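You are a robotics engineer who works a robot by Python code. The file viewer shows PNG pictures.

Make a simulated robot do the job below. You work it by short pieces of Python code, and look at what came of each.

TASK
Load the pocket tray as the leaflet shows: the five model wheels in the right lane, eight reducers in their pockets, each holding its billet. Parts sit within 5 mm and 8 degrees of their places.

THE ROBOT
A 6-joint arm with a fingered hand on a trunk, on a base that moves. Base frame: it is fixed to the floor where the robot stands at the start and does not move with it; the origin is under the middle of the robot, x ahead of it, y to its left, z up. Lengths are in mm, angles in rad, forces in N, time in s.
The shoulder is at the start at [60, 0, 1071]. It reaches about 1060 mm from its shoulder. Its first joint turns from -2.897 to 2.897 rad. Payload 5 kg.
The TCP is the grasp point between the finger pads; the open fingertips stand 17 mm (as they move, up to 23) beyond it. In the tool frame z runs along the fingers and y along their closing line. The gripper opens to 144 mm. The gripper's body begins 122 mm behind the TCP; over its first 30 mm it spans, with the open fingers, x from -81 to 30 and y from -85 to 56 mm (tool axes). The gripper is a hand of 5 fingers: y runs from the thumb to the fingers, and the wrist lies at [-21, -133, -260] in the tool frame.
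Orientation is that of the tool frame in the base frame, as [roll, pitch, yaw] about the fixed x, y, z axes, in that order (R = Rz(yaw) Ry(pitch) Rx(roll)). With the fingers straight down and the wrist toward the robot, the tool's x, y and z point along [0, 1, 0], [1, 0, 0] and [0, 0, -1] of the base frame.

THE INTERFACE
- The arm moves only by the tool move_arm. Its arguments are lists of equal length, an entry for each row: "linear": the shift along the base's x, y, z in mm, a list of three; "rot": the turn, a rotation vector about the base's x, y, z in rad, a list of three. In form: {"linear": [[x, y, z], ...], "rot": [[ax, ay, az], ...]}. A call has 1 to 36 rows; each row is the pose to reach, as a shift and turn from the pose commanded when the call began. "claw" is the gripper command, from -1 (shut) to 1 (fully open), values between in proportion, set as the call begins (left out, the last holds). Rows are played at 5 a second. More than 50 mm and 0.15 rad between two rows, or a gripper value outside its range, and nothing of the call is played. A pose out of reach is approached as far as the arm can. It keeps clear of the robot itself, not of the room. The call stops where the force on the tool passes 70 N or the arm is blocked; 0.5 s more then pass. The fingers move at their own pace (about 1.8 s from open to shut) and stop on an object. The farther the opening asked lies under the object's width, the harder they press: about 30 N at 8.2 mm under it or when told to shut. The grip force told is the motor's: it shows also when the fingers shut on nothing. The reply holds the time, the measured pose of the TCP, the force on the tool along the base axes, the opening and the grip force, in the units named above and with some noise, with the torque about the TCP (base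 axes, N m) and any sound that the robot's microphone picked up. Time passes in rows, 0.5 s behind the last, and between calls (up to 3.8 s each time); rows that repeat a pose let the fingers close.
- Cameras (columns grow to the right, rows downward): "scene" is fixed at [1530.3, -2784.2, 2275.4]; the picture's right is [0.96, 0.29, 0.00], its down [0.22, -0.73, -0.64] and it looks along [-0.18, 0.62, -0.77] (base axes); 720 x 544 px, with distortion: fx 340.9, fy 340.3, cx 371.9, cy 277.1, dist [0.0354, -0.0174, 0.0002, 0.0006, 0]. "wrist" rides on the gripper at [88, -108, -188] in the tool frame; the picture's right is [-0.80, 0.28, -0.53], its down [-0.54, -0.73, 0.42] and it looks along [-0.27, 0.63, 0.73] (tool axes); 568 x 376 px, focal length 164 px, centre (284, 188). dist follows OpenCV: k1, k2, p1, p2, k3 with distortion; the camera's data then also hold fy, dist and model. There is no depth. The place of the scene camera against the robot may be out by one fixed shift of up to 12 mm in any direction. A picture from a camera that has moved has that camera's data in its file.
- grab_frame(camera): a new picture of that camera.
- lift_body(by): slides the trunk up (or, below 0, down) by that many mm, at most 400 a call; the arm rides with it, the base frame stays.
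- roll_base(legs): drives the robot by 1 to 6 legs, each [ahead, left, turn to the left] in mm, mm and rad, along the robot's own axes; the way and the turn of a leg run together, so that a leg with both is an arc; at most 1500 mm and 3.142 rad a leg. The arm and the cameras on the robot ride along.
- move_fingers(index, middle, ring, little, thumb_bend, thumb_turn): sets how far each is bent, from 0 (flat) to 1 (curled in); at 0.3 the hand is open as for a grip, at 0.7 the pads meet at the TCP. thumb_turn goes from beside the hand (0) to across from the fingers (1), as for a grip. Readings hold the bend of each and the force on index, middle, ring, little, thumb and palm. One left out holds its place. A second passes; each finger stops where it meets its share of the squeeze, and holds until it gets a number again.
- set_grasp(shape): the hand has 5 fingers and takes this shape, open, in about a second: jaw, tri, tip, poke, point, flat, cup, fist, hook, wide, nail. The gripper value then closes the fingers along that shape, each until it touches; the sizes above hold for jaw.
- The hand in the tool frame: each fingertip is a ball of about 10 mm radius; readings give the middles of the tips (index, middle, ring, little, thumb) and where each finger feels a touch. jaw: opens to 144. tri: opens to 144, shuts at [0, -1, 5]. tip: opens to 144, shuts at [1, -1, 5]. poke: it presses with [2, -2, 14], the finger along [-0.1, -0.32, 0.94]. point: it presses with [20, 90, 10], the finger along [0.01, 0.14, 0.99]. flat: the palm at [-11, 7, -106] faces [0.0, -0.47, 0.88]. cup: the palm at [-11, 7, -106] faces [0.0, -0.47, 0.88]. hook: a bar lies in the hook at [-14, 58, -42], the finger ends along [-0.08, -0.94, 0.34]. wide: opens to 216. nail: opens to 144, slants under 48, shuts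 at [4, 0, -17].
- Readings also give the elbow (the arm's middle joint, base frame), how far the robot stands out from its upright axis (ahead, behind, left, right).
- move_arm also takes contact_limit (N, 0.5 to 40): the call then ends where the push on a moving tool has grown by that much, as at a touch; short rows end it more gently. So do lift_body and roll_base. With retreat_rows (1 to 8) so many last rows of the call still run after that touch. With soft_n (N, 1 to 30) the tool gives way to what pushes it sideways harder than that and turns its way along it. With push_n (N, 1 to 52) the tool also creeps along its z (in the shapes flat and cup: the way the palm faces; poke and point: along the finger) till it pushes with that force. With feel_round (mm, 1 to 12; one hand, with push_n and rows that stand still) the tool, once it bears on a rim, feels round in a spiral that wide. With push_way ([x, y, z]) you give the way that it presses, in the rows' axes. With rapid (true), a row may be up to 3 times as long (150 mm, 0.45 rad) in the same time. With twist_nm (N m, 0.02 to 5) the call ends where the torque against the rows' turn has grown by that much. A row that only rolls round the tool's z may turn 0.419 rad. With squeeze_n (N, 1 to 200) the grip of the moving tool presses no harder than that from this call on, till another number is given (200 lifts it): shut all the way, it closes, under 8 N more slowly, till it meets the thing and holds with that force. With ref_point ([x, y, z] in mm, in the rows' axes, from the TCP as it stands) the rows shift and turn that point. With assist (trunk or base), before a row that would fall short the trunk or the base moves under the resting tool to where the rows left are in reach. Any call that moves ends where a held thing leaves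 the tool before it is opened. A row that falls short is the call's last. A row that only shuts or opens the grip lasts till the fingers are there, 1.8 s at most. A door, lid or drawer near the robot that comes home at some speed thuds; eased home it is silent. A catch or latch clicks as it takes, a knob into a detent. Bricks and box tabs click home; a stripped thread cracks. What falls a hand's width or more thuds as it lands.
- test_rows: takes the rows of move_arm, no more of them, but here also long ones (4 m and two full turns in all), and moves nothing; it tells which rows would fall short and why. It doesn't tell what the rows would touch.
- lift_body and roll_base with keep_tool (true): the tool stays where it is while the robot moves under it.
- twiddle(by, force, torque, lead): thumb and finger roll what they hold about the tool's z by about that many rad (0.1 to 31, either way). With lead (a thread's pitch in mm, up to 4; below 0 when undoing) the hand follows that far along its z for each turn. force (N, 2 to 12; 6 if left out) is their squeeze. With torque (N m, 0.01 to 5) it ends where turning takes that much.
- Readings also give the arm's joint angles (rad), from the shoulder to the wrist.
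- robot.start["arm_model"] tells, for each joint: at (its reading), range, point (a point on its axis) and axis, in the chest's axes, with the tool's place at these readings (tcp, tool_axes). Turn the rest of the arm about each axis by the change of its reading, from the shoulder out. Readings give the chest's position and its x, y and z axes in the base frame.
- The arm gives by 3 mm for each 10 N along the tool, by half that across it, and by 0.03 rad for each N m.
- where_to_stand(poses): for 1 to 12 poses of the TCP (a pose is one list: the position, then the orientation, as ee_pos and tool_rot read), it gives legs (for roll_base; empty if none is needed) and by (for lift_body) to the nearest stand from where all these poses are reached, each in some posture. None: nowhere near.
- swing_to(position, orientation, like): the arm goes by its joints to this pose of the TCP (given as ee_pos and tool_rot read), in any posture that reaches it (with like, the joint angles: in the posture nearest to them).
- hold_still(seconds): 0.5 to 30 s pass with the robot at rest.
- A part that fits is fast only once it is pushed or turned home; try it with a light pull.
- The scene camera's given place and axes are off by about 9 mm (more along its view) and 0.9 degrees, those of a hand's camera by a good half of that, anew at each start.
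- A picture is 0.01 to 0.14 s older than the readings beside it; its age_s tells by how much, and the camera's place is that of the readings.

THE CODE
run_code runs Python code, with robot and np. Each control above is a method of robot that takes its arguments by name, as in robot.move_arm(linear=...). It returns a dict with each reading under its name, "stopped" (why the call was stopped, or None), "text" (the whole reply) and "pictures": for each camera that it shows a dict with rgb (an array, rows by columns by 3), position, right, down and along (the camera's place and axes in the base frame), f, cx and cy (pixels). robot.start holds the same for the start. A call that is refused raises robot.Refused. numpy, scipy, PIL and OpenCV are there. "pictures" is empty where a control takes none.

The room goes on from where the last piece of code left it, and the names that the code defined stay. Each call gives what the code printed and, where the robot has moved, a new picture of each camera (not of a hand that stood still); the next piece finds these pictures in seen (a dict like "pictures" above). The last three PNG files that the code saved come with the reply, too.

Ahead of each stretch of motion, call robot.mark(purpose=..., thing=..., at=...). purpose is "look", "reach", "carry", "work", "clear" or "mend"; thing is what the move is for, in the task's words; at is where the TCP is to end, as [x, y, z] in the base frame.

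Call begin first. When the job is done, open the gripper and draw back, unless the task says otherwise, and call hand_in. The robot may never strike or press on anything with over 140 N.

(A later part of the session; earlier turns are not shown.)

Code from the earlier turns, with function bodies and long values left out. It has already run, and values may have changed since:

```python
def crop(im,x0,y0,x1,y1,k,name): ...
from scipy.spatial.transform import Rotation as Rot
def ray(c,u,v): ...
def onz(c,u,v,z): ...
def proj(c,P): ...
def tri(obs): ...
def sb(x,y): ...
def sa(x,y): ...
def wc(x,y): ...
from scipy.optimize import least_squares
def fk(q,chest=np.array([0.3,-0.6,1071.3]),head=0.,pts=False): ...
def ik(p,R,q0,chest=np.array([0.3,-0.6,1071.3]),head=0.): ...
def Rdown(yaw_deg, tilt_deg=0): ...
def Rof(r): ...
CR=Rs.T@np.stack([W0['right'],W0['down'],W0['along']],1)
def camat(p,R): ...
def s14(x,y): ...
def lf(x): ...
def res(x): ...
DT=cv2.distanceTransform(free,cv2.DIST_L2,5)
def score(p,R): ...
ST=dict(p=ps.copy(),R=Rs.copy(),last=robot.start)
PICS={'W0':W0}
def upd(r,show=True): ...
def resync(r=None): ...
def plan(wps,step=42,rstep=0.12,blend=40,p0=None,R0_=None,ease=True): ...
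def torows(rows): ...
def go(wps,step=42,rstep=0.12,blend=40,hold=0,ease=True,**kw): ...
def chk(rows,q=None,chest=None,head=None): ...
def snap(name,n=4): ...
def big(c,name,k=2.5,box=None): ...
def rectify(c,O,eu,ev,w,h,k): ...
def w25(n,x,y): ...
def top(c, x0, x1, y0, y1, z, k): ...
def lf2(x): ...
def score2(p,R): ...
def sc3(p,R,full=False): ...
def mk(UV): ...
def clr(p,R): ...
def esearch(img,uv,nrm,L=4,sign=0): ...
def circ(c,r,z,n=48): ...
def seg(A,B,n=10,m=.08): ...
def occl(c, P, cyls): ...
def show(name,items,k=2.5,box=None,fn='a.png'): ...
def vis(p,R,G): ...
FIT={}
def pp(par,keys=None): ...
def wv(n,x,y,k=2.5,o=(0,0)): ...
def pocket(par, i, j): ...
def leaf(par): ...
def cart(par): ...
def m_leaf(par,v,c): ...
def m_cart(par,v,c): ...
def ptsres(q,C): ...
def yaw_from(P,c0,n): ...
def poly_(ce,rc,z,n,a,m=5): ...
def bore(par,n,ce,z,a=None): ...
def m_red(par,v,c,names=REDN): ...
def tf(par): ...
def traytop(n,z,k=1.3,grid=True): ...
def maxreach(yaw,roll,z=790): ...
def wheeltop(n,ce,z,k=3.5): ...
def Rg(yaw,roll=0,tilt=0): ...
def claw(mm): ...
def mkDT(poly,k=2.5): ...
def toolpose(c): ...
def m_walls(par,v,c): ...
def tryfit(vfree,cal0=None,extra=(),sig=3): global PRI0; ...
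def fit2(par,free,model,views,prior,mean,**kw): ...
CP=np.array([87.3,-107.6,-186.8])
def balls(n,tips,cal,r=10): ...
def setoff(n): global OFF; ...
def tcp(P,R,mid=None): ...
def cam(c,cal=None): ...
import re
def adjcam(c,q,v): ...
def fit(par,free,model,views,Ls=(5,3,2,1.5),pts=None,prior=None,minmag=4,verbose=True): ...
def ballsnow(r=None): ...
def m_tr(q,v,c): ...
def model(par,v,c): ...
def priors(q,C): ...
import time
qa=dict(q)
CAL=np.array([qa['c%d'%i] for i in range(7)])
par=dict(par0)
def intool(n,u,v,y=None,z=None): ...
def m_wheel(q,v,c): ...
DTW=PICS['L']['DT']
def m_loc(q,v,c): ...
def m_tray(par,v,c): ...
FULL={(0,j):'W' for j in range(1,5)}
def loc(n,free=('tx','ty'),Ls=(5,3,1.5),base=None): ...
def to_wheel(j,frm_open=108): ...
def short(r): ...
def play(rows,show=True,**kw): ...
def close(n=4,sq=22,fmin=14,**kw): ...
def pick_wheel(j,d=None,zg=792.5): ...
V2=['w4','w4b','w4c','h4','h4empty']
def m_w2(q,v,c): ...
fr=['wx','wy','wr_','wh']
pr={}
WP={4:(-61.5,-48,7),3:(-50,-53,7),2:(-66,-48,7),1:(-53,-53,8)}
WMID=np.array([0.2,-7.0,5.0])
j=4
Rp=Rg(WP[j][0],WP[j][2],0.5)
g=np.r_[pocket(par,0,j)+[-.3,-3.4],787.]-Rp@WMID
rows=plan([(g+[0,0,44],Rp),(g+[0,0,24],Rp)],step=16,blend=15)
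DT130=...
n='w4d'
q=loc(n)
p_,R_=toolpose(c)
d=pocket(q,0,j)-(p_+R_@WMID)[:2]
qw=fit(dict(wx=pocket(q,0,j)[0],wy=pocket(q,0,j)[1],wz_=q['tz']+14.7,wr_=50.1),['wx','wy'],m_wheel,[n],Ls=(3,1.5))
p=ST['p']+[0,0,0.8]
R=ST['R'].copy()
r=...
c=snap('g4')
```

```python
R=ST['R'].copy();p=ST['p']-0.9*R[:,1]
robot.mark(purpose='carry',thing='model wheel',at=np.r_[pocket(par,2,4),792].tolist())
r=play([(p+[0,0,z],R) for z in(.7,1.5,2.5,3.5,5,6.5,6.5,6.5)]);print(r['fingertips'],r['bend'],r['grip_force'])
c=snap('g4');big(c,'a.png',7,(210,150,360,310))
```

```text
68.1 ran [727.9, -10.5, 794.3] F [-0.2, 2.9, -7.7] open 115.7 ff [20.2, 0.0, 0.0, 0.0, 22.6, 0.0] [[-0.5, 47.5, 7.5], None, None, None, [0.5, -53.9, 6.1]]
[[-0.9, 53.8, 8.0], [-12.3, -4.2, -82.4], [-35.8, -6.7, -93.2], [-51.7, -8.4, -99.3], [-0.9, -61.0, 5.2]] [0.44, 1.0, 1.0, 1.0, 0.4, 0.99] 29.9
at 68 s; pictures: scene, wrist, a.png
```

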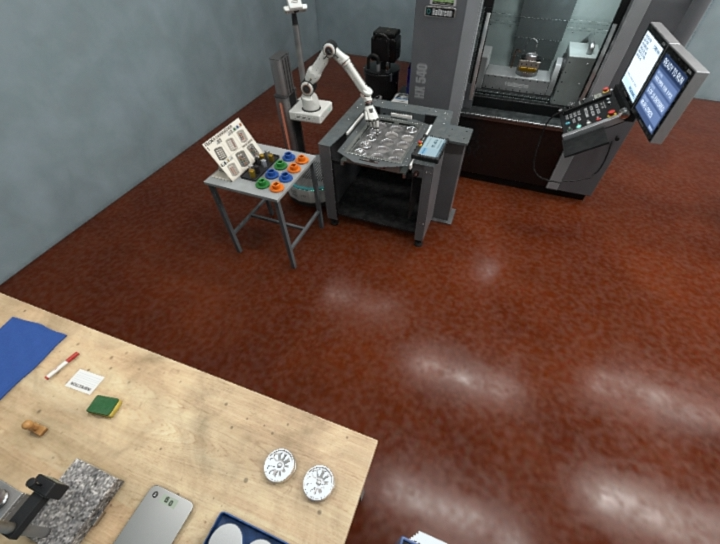

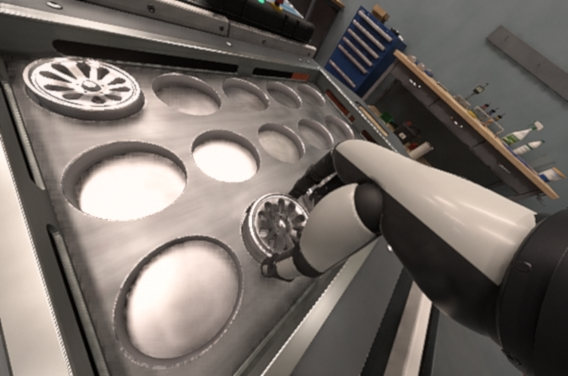

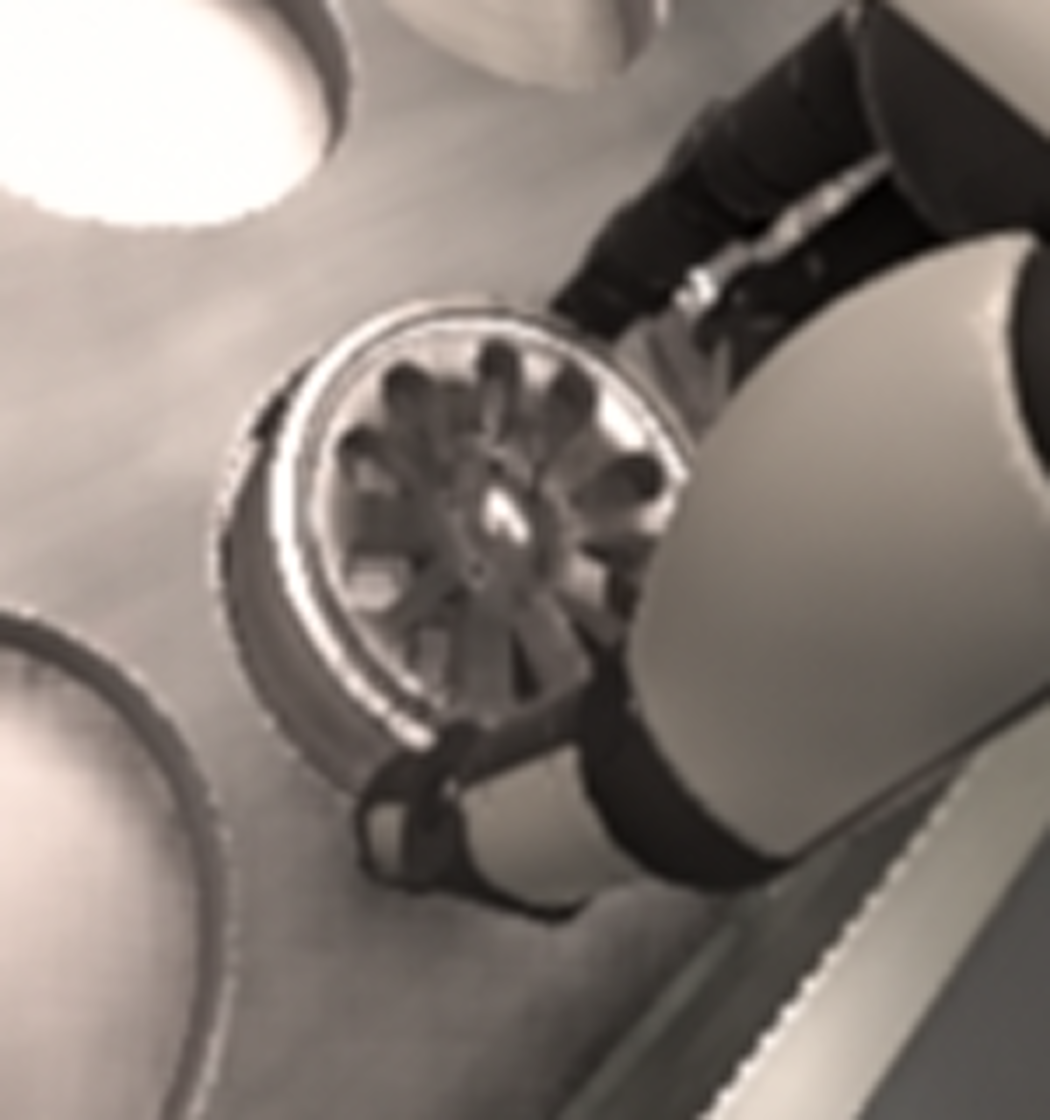

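```python
def carry_wheel(j,lifted,side=(0,0)):
    pick=ST['p']-[0,0,lifted];Rp=ST['R'].copy();Rq=Rg(WP[j][1],WP[j][2],0.5);O_,ex,ey=tf(par);s=np.r_[side,0]
    ft=np.array(ST['last']['fingertips']);wm=np.array([0,(ft[0,1]+ft[4,1])/2+.3,5.])
    hov=pick+s+Rp@wm+ex*2*par['px']+[0,0,33]-Rq@wm
    rows=[(pick+s+[0,0,z],Rp) for z in(9,12,16,21,27)]
    rows+=plan([(pick+s+[0,0,42]+ex*25,Rp),(hov+[0,0,9]-ex*25,Rq),(hov,Rq)],step=26,blend=20,p0=rows[-1][0],R0_=Rp);chk(rows)
    r=play(rows+[rows[-1]]*2)
    if r['stopped']: return None
    del FULL[(0,j)]
    n='h%d'%j;c=snap(n);c['DT']=PICS['L']['DTs'];q=loc(n)
    p_,R_=toolpose(c);ft=np.array(r['fingertips']);W=p_+R_@np.array([0,(ft[0,1]+ft[4,1])/2+.3,5.])
    c['DT']=DTW;qw=fit(dict(wx=W[0],wy=W[1],wz_=W[2],wr_=50.),['wx','wy','wz_'],m_wheel,[n],Ls=(3,1.5));pp(qw)
    Wv=np.array([qw['wx'],qw['wy'],qw['wz_']]);print('pinch',W,'lip in tool',R_.T@(Wv-p_),'pocket',pocket(q,2,j),r['fingertips'])
    show(n,[(FIT['uv'][n],(0,255,0)),(proj(cam(c),circ(pocket(q,2,j),q['pr'],q['tz'])[0]),(0,0,255))]+[(proj(cam(c),circ(pocket(q,1,k),q['pr'],q['tz'])[0]),(255,0,0)) for k in range(1,6)],4,(130,100,450,376),'a.png')
    return pocket(q,2,j)-W[:2],pocket(q,2,j)-Wv[:2]
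o=carry_wheel(4,6.5,(0,.7));print(o)
```

```text
err 0.0 maxdq 0.23 end [-0.   1.3  0.   0.4 -0.8  1.1  0.8] min [-0.1  0.5  0.   0.4 -1.3  0.7  0.8] max [-0.   1.3  0.   1.9 -0.8  1.1  2. ]
  72.2 ran [1018.0, -33.5, 826.2] F [-0.1, -0.1, -6.8] open 111.3 ff [23.4, 0.1, 0.1, 0.0, 23.4, 0.0] [[-0.2, 48.5, 8.2], None, None, None, [0.8, -52.3, 6.6]]
{'h4': (93, 0.32)}
{'tx': 862.43, 'ty': -135.51}
{'h4': (27, 0.29)}
{'wx': 1021.76, 'wy': -37.2, 'wz_': 808.97, 'wr_': 50.0}
pinch [1015.9  -31.1  820.9] lip in tool [-1.2  6.8 16.9] pocket [1016.3  -23.5] [[1.0, 55.7, 7.2], [-12.3, -4.2, -82.4], [-35.8, -6.7, -93.2], [-51.7, -8.4, -99.3], [0.4, -59.3, 5.3]]
(array([0.4, 7.6]), array([-5.4, 13.7]))
at 72 s; pictures: scene, wrist, a.png
```

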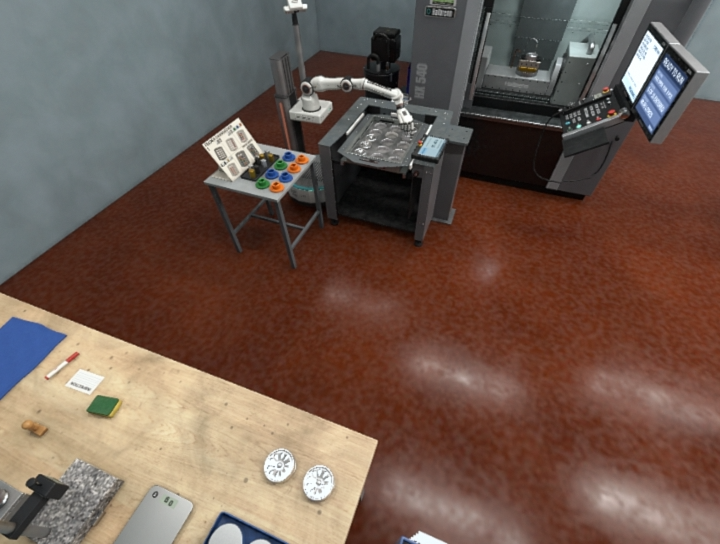

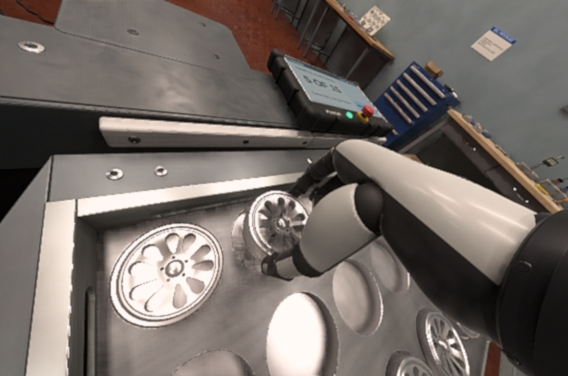

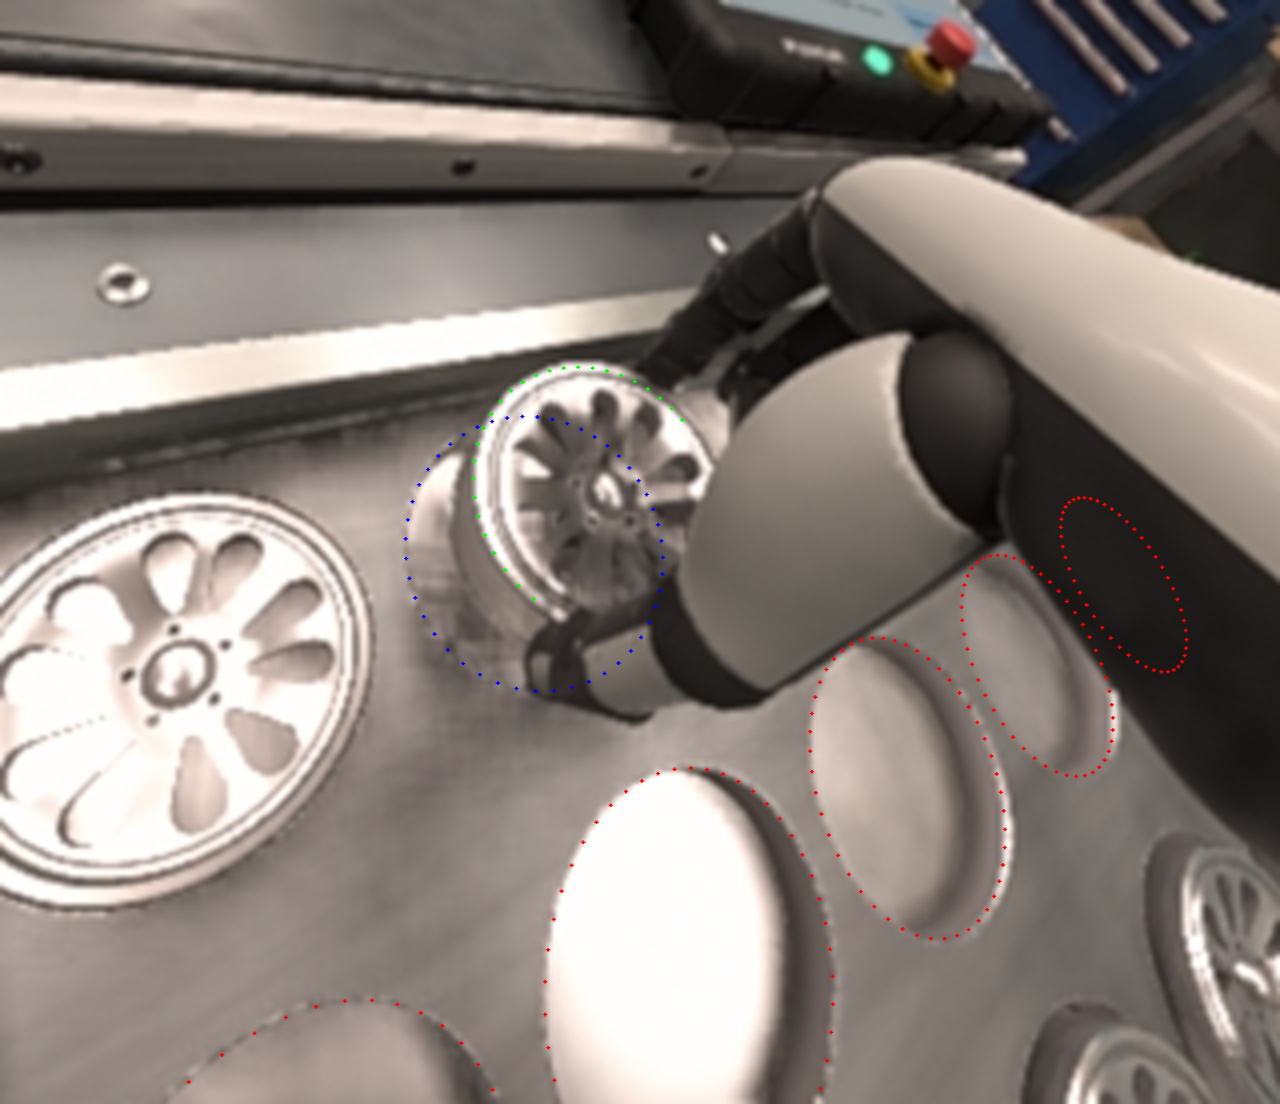

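```python
n='h4';h=intool(n,130+608/4-.4,100+491/4-.4,y=-1.7);p_,R_=toolpose(PICS[n]);print(h,p_+R_@h)
def seat_wheel(d):
    R=ST['R'].copy();p=ST['p']+np.r_[d,0]
    r=play(plan([(p+[0,0,-5],R),(p+[0,0,-38],R)],step=4.5,ease=False,blend=2),contact_limit=5)
    return r
dd=np.array([1016.3,-23.5])-(p_+R_@h)[:2];print(dd)
r=seat_wheel((dd+o[0])/2);c=snap('s4');big(c,'a.png',7,(210,150,360,310))
```

```text
[ 2.4 -1.7  4.6] [1017.5  -29.4  821.5]
[-1.2  5.9]
  74.0 STOP [1020.4, -25.3, 813.1] F [-1.8, 0.2, -4.4] open 109.8 ff [23.2, 0.0, 0.0, 0.0, 23.7, 0.0] [[-0.7, 47.6, 6.7], None, None, None, [0.4, -53.4, 4.7]]
at 74 s; pictures: scene, wrist, a.png
```

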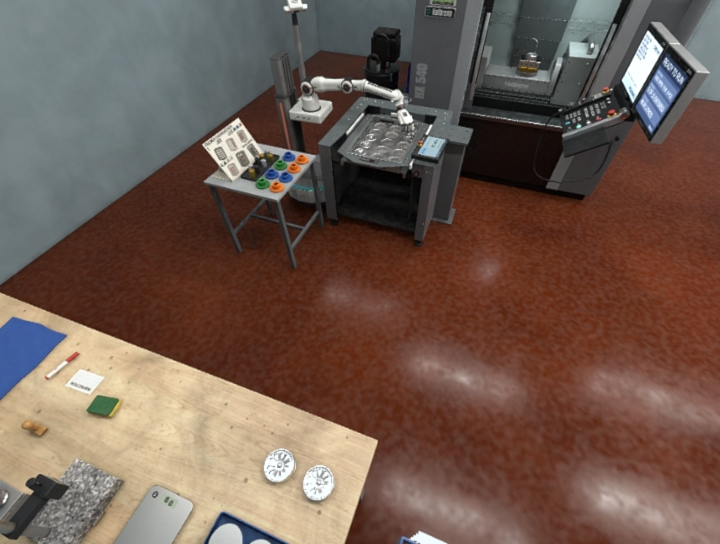

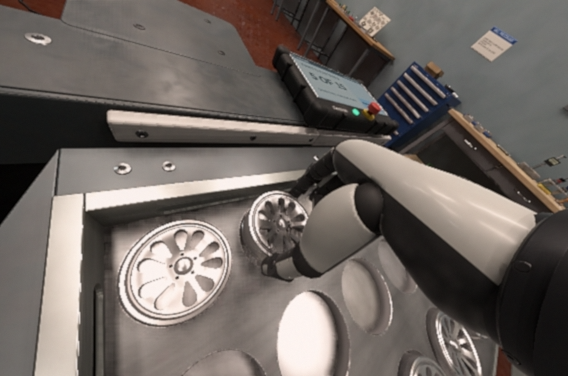

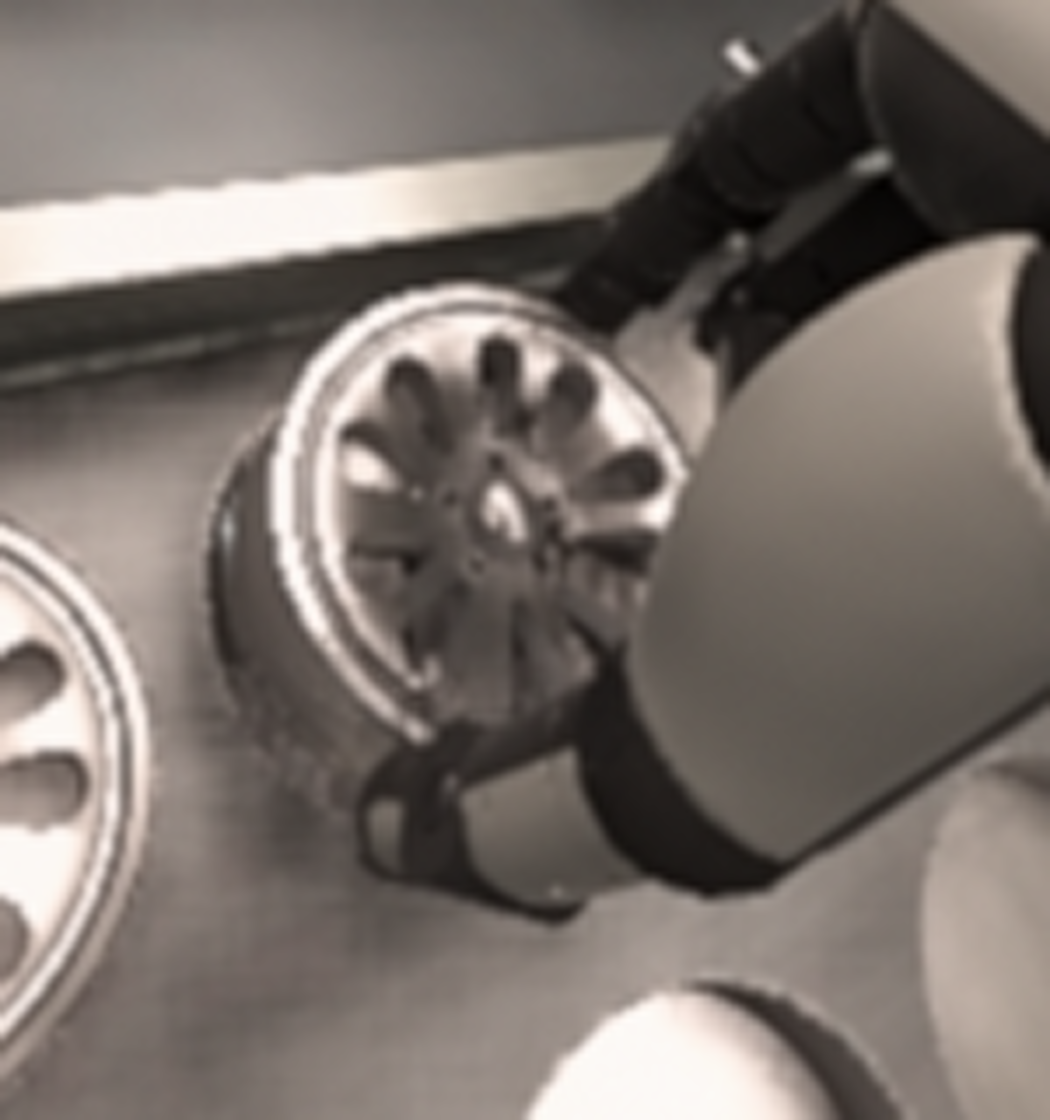

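```python
n='s4';c=PICS[n];c['DT']=PICS['L']['DTs'];q=loc(n);p_,R_=toolpose(c);ft=np.array(ST['last']['fingertips'])
ym=(ft[0,1]+ft[4,1])/2
h=intool(n,210+503/7-.4,150+515/7-.4,y=ym);print(ft,h,p_+R_@h,pocket(q,2,4),ST['last']['ft_torque'],p_)
W=p_+R_@h
show(n,[(proj(cam(c),circ(pocket(q,2,4),q['pr'],q['tz'])[0]),(0,0,255)),(proj(cam(c),circ(W,50,q['tz']+33)[0]),(0,255,0)),(proj(cam(c),circ(W,51,q['tz'])[0]),(255,0,0))],10,(225,175,335,285),'a.png');
```

```text
{'s4': (85, 0.46)}
{'tx': 861.08, 'ty': -138.11}
[[  1.1  54.6   7.3]
 [-12.3  -4.2 -82.4]
 [-35.8  -6.7 -93.2]
 [-51.7  -8.4 -99.3]
 [  0.1 -60.6   4.9]] [ 2.2 -3.   4.5] [1018.7  -22.2  811.2] [1015.   -26.1] [-0.07, -0.09, 0.03] [1018.6  -26.2  815.5]
at 74 s; pictures: a.png
```

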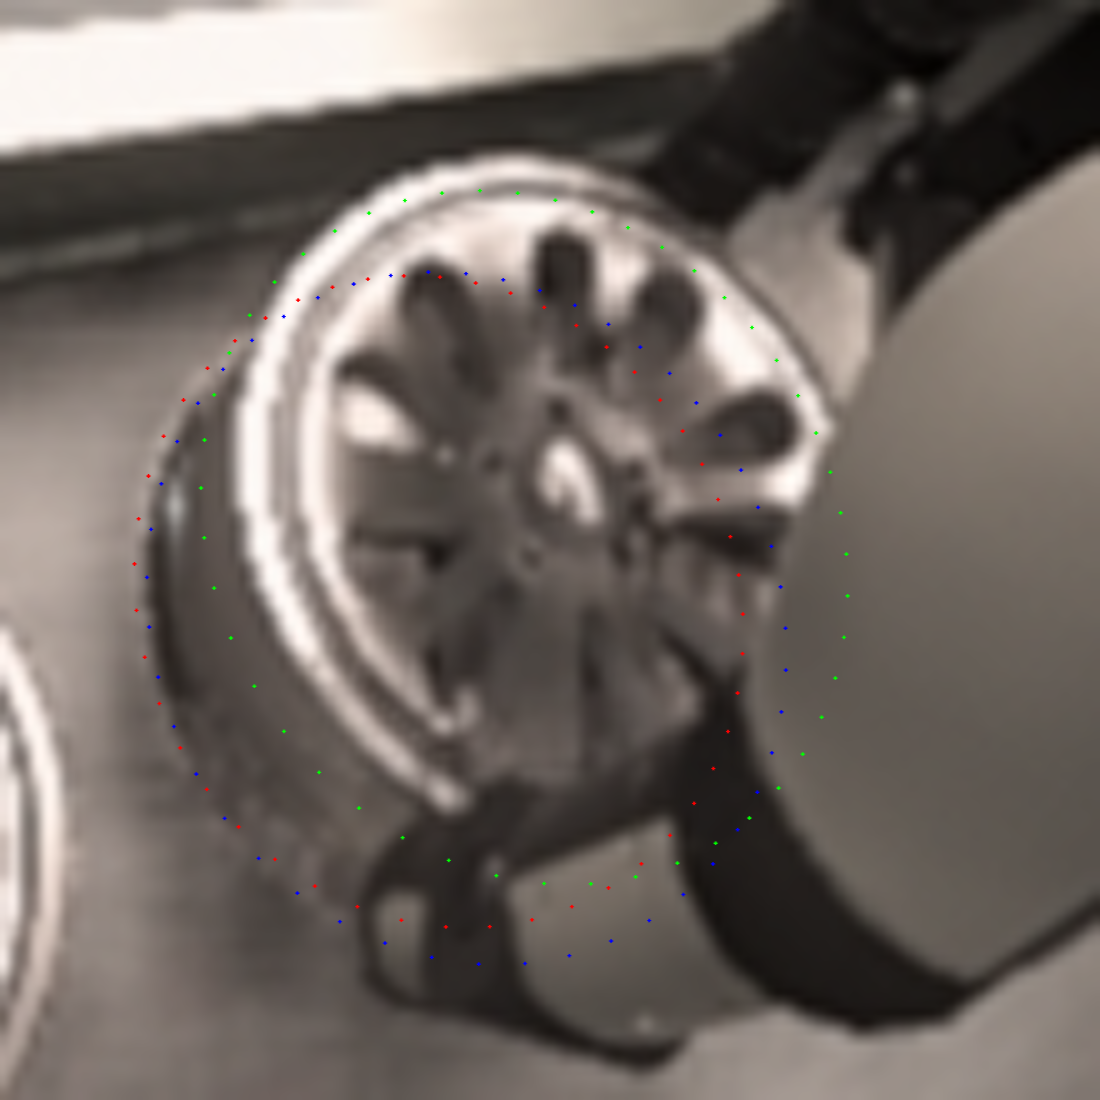

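```python
def fit(par,free,model,views,Ls=(5,3,2,1.5),pts=None,prior=None,minmag=4,verbose=True,nfev=15):
    par=dict(par);prior=prior or {};x0={k:par[k] for k in free}
    def C(par,v): return adjcam(cam(PICS[v],np.array([par.get('c%d'%i,CAL[i]) for i in range(7)])),par,v)
    for L in Ls:
        D={}
        for v in views:
            c=C(par,v);m=model(par,v,c)
            if not m: continue
            P=np.vstack([a[0] for a in m]);T=np.vstack([a[1] for a in m]);ok=np.concatenate([np.broadcast_to(a[2],len(a[0])) for a in m]).copy();w=np.concatenate([np.full(len(a[0]),a[3]) for a in m])
            uv=proj(c,P);t=proj(c,P+T*.5)-uv;t/=np.linalg.norm(t,axis=1,keepdims=True)+1e-9;n=np.c_[-t[:,1],t[:,0]]
            ok&=((P-c['position'])@c['along']>20)&(uv[:,0]>3)&(uv[:,0]<564)&(uv[:,1]>3)&(uv[:,1]<372)
            dt=PICS[v].get('DT',DT)
            ok&=dt[np.clip(uv[:,1],0,375).astype(int),np.clip(uv[:,0],0,567).astype(int)]>2.5
            I=np.where(ok)[0]
            if len(I)==0: continue
            off,mag=esearch(c['rgb'],uv[I],n[I],L)
            k=mag>minmag;I=I[k]
            D[v]=(I,uv[I]+n[I]*off[k,None],n[I],w[I])
        def PP(q,v): return np.vstack([a[0] for a in model(q,v,None)])[D[v][0]]
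        def rv(q,v,P=None):
            I,e,n,w=D[v];return ((proj(C(q,v),PP(q,v) if P is None else P)-e)*n).sum(1)*w
        def extra(q):
            a=pts(q,lambda v:C(q,v)) if pts else np.zeros(0)
            return np.r_[a,[(q[k]-x0[k])/s*.3 for k,s in prior.items() if k in free],0]
        def res(x):
            q=dict(par);q.update(zip(free,x));return np.concatenate([rv(q,v) for v in D]+[extra(q)])
        def jac(x):
            q=dict(par);q.update(zip(free,x));Ps={v:PP(q,v) for v in D};b={v:rv(q,v,Ps[v]) for v in D};be=extra(q);J=[]
            for k in free:
                q2=dict(q);q2[k]+=1e-3;own=k.rsplit('_',1)[0] if re.match(r'.+_[xyzabc]$',k) else None;iscal=re.match(r'c\d$',k)
                J.append(np.concatenate([(rv(q2,v,Ps[v] if(own or iscal) else None)-b[v]) if own in(None,v) else np.zeros(len(b[v])) for v in D]+[extra(q2)-be])*1e3)
            return np.array(J).T
        ne=len(extra(par))
        def loss(z):
            z=z;rho=np.stack([2*(np.sqrt(1+z)-1),(1+z)**-.5,-.5*(1+z)**-1.5]) if L>2 else np.stack([np.log1p(z),1/(1+z),-1/(1+z)**2])
            rho[0,-ne:]=z[-ne:];rho[1,-ne:]=1;rho[2,-ne:]=0
            return rho
        r=least_squares(res,[par[k] for k in free],jac=jac,loss=loss,f_scale=.4,max_nfev=nfev,x_scale='jac')
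        par.update(zip(free,r.x))
    if verbose: print({v:(len(D[v][0]),round(float(np.median(np.abs(rv(par,v)))),2)) for v in D if len(D[v][0])})
    FIT['D']=D;FIT['C']={v:C(par,v) for v in D};FIT['uv']={v:proj(C(par,v),PP(par,v)) for v in D};FIT['extra']=extra(par)
    FIT['sd']=dict(zip(free,np.sqrt(np.abs(np.diag(np.linalg.pinv(r.jac.T@r.jac))))*.3))
    return par
_mt=m_tray
F0={(0,j):'W' for j in range(1,6)};F1={(0,j):'W' for j in range(1,5)};F1[(2,5)]='W';F2={(0,j):'W' for j in(1,2,3)};F2[(2,5)]='W';F2[(2,4)]='W'
VF={v:F0 for v in('W0','A','F','G','H','J')};VF.update({v:F1 for v in('L','w4','w4c','w4d','h4empty')});VF.update(h4=F2,s4=F2);PICS['h4']['DT']=PICS['L']['DT']=PICS['L']['DTs']
def m_trayv(q,v,c):
    global FULL
    s=FULL;FULL=VF[v];o=_mt(q,v,c);FULL=s;return o
def model(par,v,c):
    o=[]
    if v in VF: o+=m_trayv(par,v,c)+[(a[0],a[1],(v not in('A','F')) if i==2 else True,a[3]) for i,a in enumerate(m_walls(par,v,c))]
    if v in('A','B','E'): o+=m_red(par,v,c)
    if v in('B','C','D','E'): o+=m_leaf(par,v,c)+m_cart(par,v,c)
    return o
VS0=['W0','A','B','C','E','F'];VS1=['G','H','J','L','w4','w4c','w4d','h4empty','h4'];VS=VS0+VS1
q=dict(qa)
for v in VS1[4:]:
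    for a in 'xyzabc': q[v+'_'+a]=0.
    q[v+'_x']=4.5;q[v+'_y']=-4.5
TIPS=[([7.6,81.3,5.4],(438,163)),([-16.1,81.5,5.6],(520,222)),([-39.6,83.5,-.1],(617,262)),([.1,-82.7,2.7],(188,1028))]
def priors(q,C):
    o=[q['c%d'%i]/(4 if i<3 else 8) for i in range(6)]
    for v in VS:
        m=np.zeros(6)
        if v in VS1:
            d=PICS[v]['position'][:2]-[65,20];m[:2]=np.array([q['S1x'],q['S1y']])+q['S1h']*1e-3*np.array([-d[1],d[0]]);m[5]=q['S1h']
        o+=list((np.array([q[v+'_'+a] for a in 'xyzabc'])-m)/np.array([1.3,1.3,1,2,2,2]))
    o+=[q['S1h']/5,(q['tz']-774.5)/.5]
    ct=cam(dict(position=CP,right=CR[:,0],down=CR[:,1],along=CR[:,2],f=164.3,cx=284.,cy=188.,rgb=None),np.array([q['c%d'%i] for i in range(7)]))
    for P,(x,y) in TIPS: o+=list((proj(ct,P)[0]-[240+(x+.5)/8-.5,160+(y+.5)/8-.5])/.8)
    return np.r_[ptsres(q,C)*.6,np.array(o)*.9]
fr=[k for k in q if k not in('pd','c6','lh')];t=time.time()
qb=fit(q,fr,model,VS,Ls=(3,1.5),pts=priors);pp(qb,[k for k in qb if k[0] in'ctpwS' and '_' not in k]);print(time.time()-t,FIT['extra'][-11:])
for v in VS: print(v,np.array([qb[v+'_'+a] for a in'xyzabc']))
```

```text
{'W0': (116, 0.25), 'A': (446, 0.18), 'B': (583, 0.13), 'C': (90, 0.11), 'E': (609, 0.14), 'F': (338, 0.28), 'G': (226, 0.27), 'H': (189, 0.32), 'J': (153, 0.31), 'L': (66, 0.18), 'w4': (321, 0.3), 'w4c': (318, 0.3), 'w4d': (293, 0.35), 'h4empty': (103, 0.32), 'h4': (79, 0.3)}
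{'c0': -1.63, 'c1': 0.28, 'c2': -3.55, 'c3': 1.94, 'c4': -5.29, 'c5': -5.99, 'c6': 0.0, 'tx': 865.69, 'ty': -138.41, 'tyaw': -3.95, 'px': 145.02, 'py': 123.43, 'pr': 54.17, 'tz': 774.17, 'pd': 18.0, 'cz': 760.22, 'wz': 818.64, 'wl': -229.43, 'wb': 309.74, 'wr': 208.13, 'S1x': 3.17, 'S1y': -1.62, 'S1h': -0.72}
116.36625266075134 [-0.1 -0.6 -0.4  0.7 -0.2  0.8 -0.1  0.9  0.  -1.4  0. ]
W0 [ 0.2 -0.3  0.3 -0.  -0.9 -0.2]
A [-0.1  0.3  0.3  0.2 -0.9  0.3]
B [ 0.2  0.6  0.2  0.5 -1.4 -0.4]
C [ 0.1 -0.2  0.1 -0.   0.2  0.7]
E [-0.2 -0.5  0.1 -1.4 -0.3 -0.5]
F [-0.1  0.1  1.  -0.9 -0.4 -0.5]
G [ 2.5 -1.8  0.6 -0.   0.3 -0.4]
H [ 4.4 -1.8  0.   0.4  0.  -1. ]
J [ 3.6 -1.5  0.  -0.3  0.4 -0.5]
L [ 2.6 -2.9  0.1 -0.3  0.5 -0.7]
w4 [ 3.8 -1.8 -0.7  0.6  0.5  1.6]
w4c [ 4.7 -1.3  0.2  0.2 -0.4 -1.4]
w4d [ 4.  -1.7  0.  -0.3 -0.1  0.4]
h4empty [ 1.8 -2.9 -0.4 -0.5  1.  -1.6]
h4 [ 2.  -3.7 -0.4 -0.7  0.8 -1.1]
at 74 s; pictures: none, as the robot has not moved
```

```python
CAL=np.array([qb['c%d'%i] for i in range(7)]);par0={k:v for k,v in qb.items() if '_' not in k and not re.match(r'c\d',k)}
par=dict(par0);par['tx']-=3.2;par['ty']+=2.0
m_tray=_mt
def wheel_in_hand(n,ft,hubpx=None):
    p_,R_=toolpose(PICS[n]);ym=(ft[0][1]+ft[4][1])/2+.4
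    h=intool(n,*hubpx,y=ym);return h,p_+R_@h
for n,hp,f,j in(('L',(282,223.8),[[0,56.4],0,0,0,[0,-59.4]],5),('h4',(281.6,222.3),[[0,55.7],0,0,0,[0,-59.3]],4),('s4',(281.5,223.2),ft,4)):
    q=loc(n);h,W=wheel_in_hand(n,f,hp);print(n,h,W,pocket(q,2,j)-W[:2])
c=PICS[n]
show(n,[(proj(cam(c),circ(pocket(q,2,4),q['pr'],q['tz'])[0]),(0,0,255)),(proj(cam(c),circ(W,50,W[2]+1)[0]),(0,255,0)),(proj(cam(c),circ(W,51,q['tz'])[0]),(255,0,0))],10,(225,175,335,285),'a.png');
```

```text
{'L': (74, 0.2)}
{'tx': 863.36, 'ty': -135.43}
L [ 1.2 -1.1  7.7] [1022.9   98.   816.5] [2.1 2.9]
{'h4': (93, 0.31)}
{'tx': 864.08, 'ty': -134.73}
h4 [ 4.2 -1.4  4.1] [1019.   -28.4  822.2] [-1.7  6.8]
{'s4': (85, 0.45)}
{'tx': 862.83, 'ty': -137.29}
s4 [ 3.8 -2.6  4.3] [1020.1  -21.5  811.6] [-4.  -2.6]
at 74 s; pictures: a.png
```

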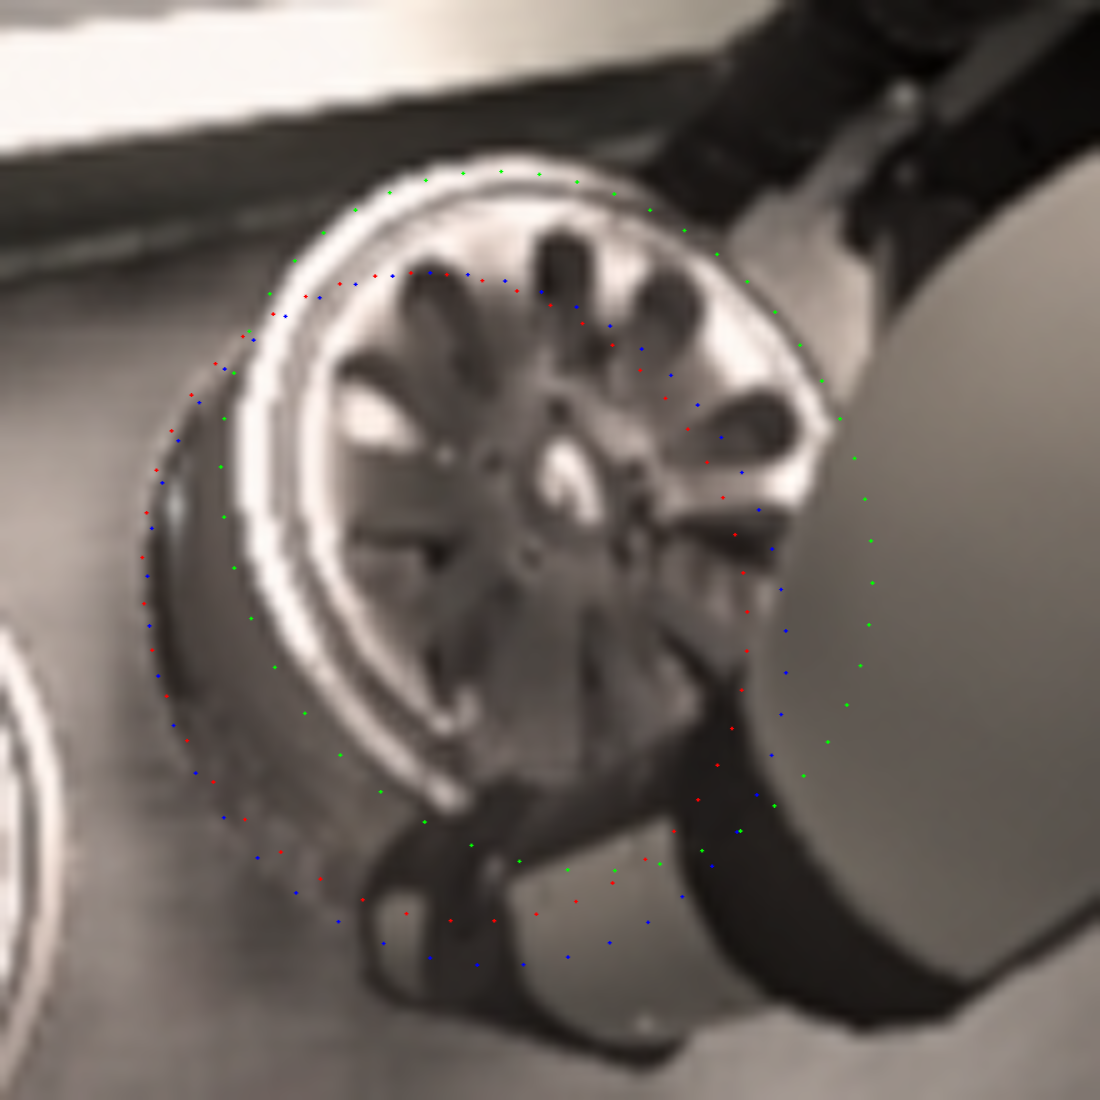

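```python
R=ST['R'].copy();p=ST['p']+[-3.5,-1.8,0]
r=play([(p+[0,0,.5],R)]+plan([(p+[0,0,-26],R)],step=3.5,ease=False,p0=p),contact_limit=6);c=snap('s4b');big(c,'a.png',7,(210,150,360,310))
```

```text
76.4 STOP [1013.6, -27.2, 792.7] F [-0.1, 0.2, -5.0] open 109.5 ff [23.0, 0.0, 0.0, 0.0, 25.6, 0.0] [[-0.3, 48.4, 6.6], None, None, None, [0.1, -54.3, 7.2]]
at 76 s; pictures: scene, wrist, a.png
```

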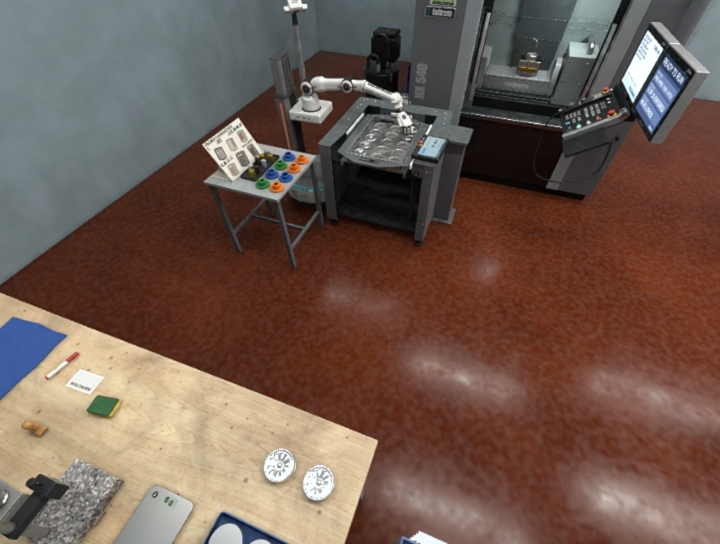

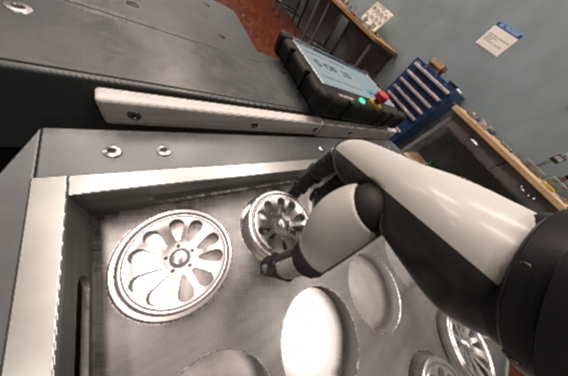

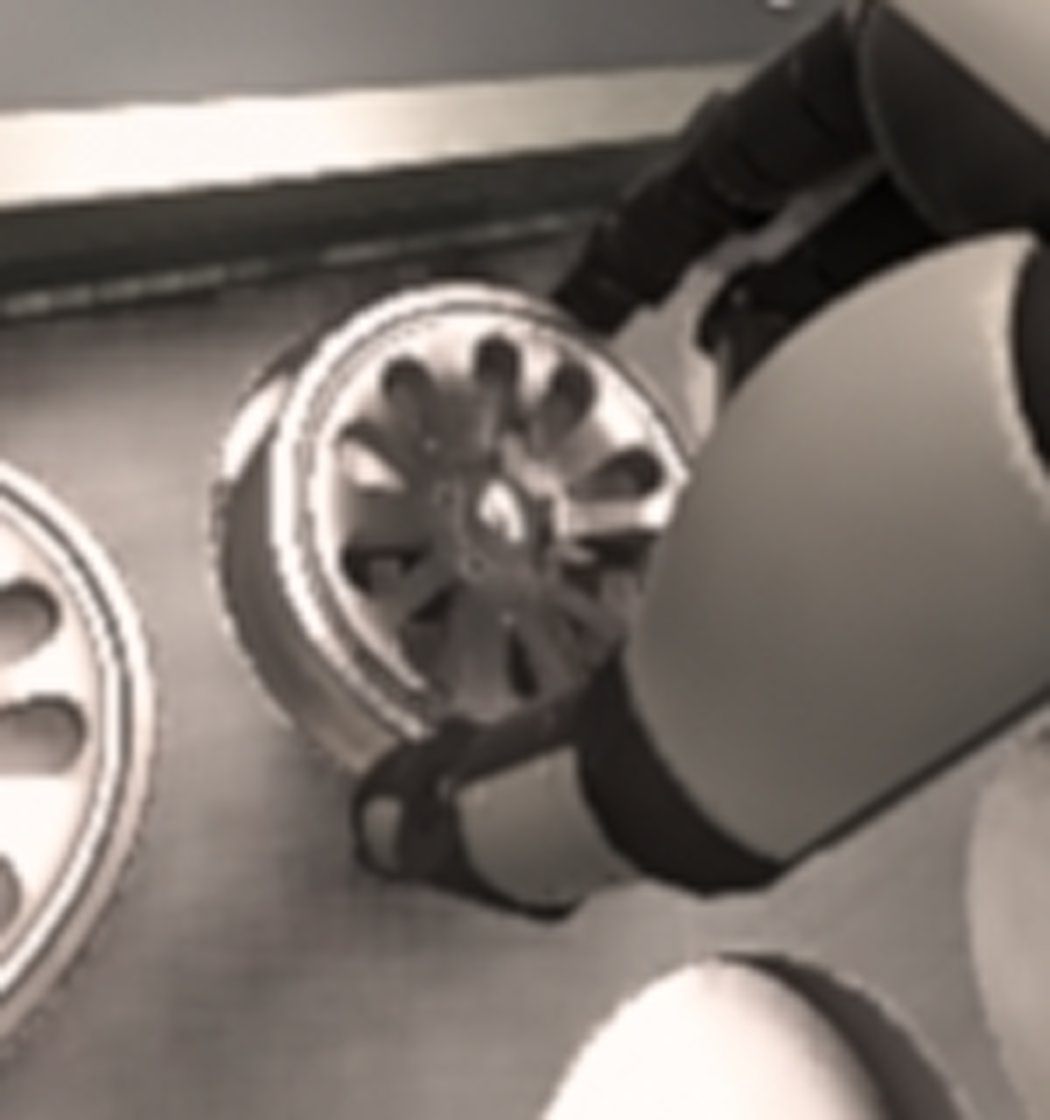

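```python
FULL[(2,4)]='W';WP.update({3:(-47,-50,9),1:(-52,-52,10)});WMID=np.array([0.2,-6.,5.])
def release(op,thing,up=30):
    p=ST['p'].copy();R=ST['R'].copy()
    robot.mark(purpose='clear',thing=thing,at=(p+[0,0,up]).tolist())
    r=play([(p,R)],claw=claw(op));print(r['fingertips'][0],r['fingertips'][4])
    if max(r['finger forces'])>6: r=play([(p,R)]*2)
    return max(r['finger forces'])<6
def to_wheel(j,start_low=True):
    Rp=Rg(WP[j][0],WP[j][2],.5);g=np.r_[pocket(par,0,j),787.]-Rp@WMID;p=ST['p'].copy();R=ST['R'].copy();u=(g-p)/np.linalg.norm(g-p)
    if start_low:
        rows=plan([(p+[0,0,24],R)],step=12,ease=False);r=play(rows,show=False);wp=[(p+[0,0,48]+u*30,R)]
    else: wp=[]
    robot.mark(purpose='reach',thing='model wheel',at=g.tolist())
    rows=plan(wp+[(g+[0,0,45]-u*30,Rp),(g+[0,0,24],Rp)],step=36,blend=20);chk(rows)
    r=play(rows+[rows[-1]],claw=claw(126));n='w%d'%j;c=snap(n);c['DT']=DT130;q=loc(n);print(r['fingertips'][0],r['fingertips'][4])
    p_,R_=toolpose(c);d=pocket(q,0,j)-(p_+R_@WMID)[:2];print('d',d,'tool',p_,'cmd',ST['p'],'rot',Rot.from_matrix(R_@ST['R'].T).as_rotvec()*1e3)
    show(n,[(FIT['uv'][n],(0,255,0)),(proj(cam(c),circ(pocket(q,0,j),50,q['tz']+14.7)[0]),(0,0,255))],3.5,(30,50,420,370),'a.png')
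    return d
if release(114,'model wheel'): d=to_wheel(3)
```

```text
78.0 ran [1014.8, -26.6, 793.4] F [0.9, -0.3, 0.9] open 117.4 ff [1.2, 0.1, 0.0, 0.1, 0.4, 0.0] [[-0.9, 49.5, 8.1], None, None, None, [-0.9, -57.4, 8.1]]
[0.7, 57.8, 8.0] [-1.4, -62.6, 4.9]
  !! ['stopped in row 2: the held thing left the tool; the commanded pose is now the measured one']
  !! stopped in row 2: the held thing left the tool; the commanded pose is now the measured one
err 0.0 maxdq 0.23 end [ 0.2  0.5  0.   2.  -1.6  0.3  2. ] min [-0.   0.5  0.   0.7 -1.6  0.3  1. ] max [ 0.2  1.2  0.   2.  -0.8  0.9  2. ]
  81.8 ran [720.8, -128.6, 816.4] F [-0.5, 0.3, 0.4] open 125.9 ff [0.0, 0.1, 0.0, 0.0, 0.0, 0.1] 
{'w3': (298, 0.4)}
{'tx': 863.89, 'ty': -139.57}
[0.2, 73.4, 5.8] [0.0, -74.7, 3.9]
d [ 3.8 -3.6] tool [ 718.7 -131.   818.2] cmd [ 721.2 -131.4  816. ] rot [-2.3  2.3 -6.8]
at 82 s; pictures: scene, wrist, a.png
```

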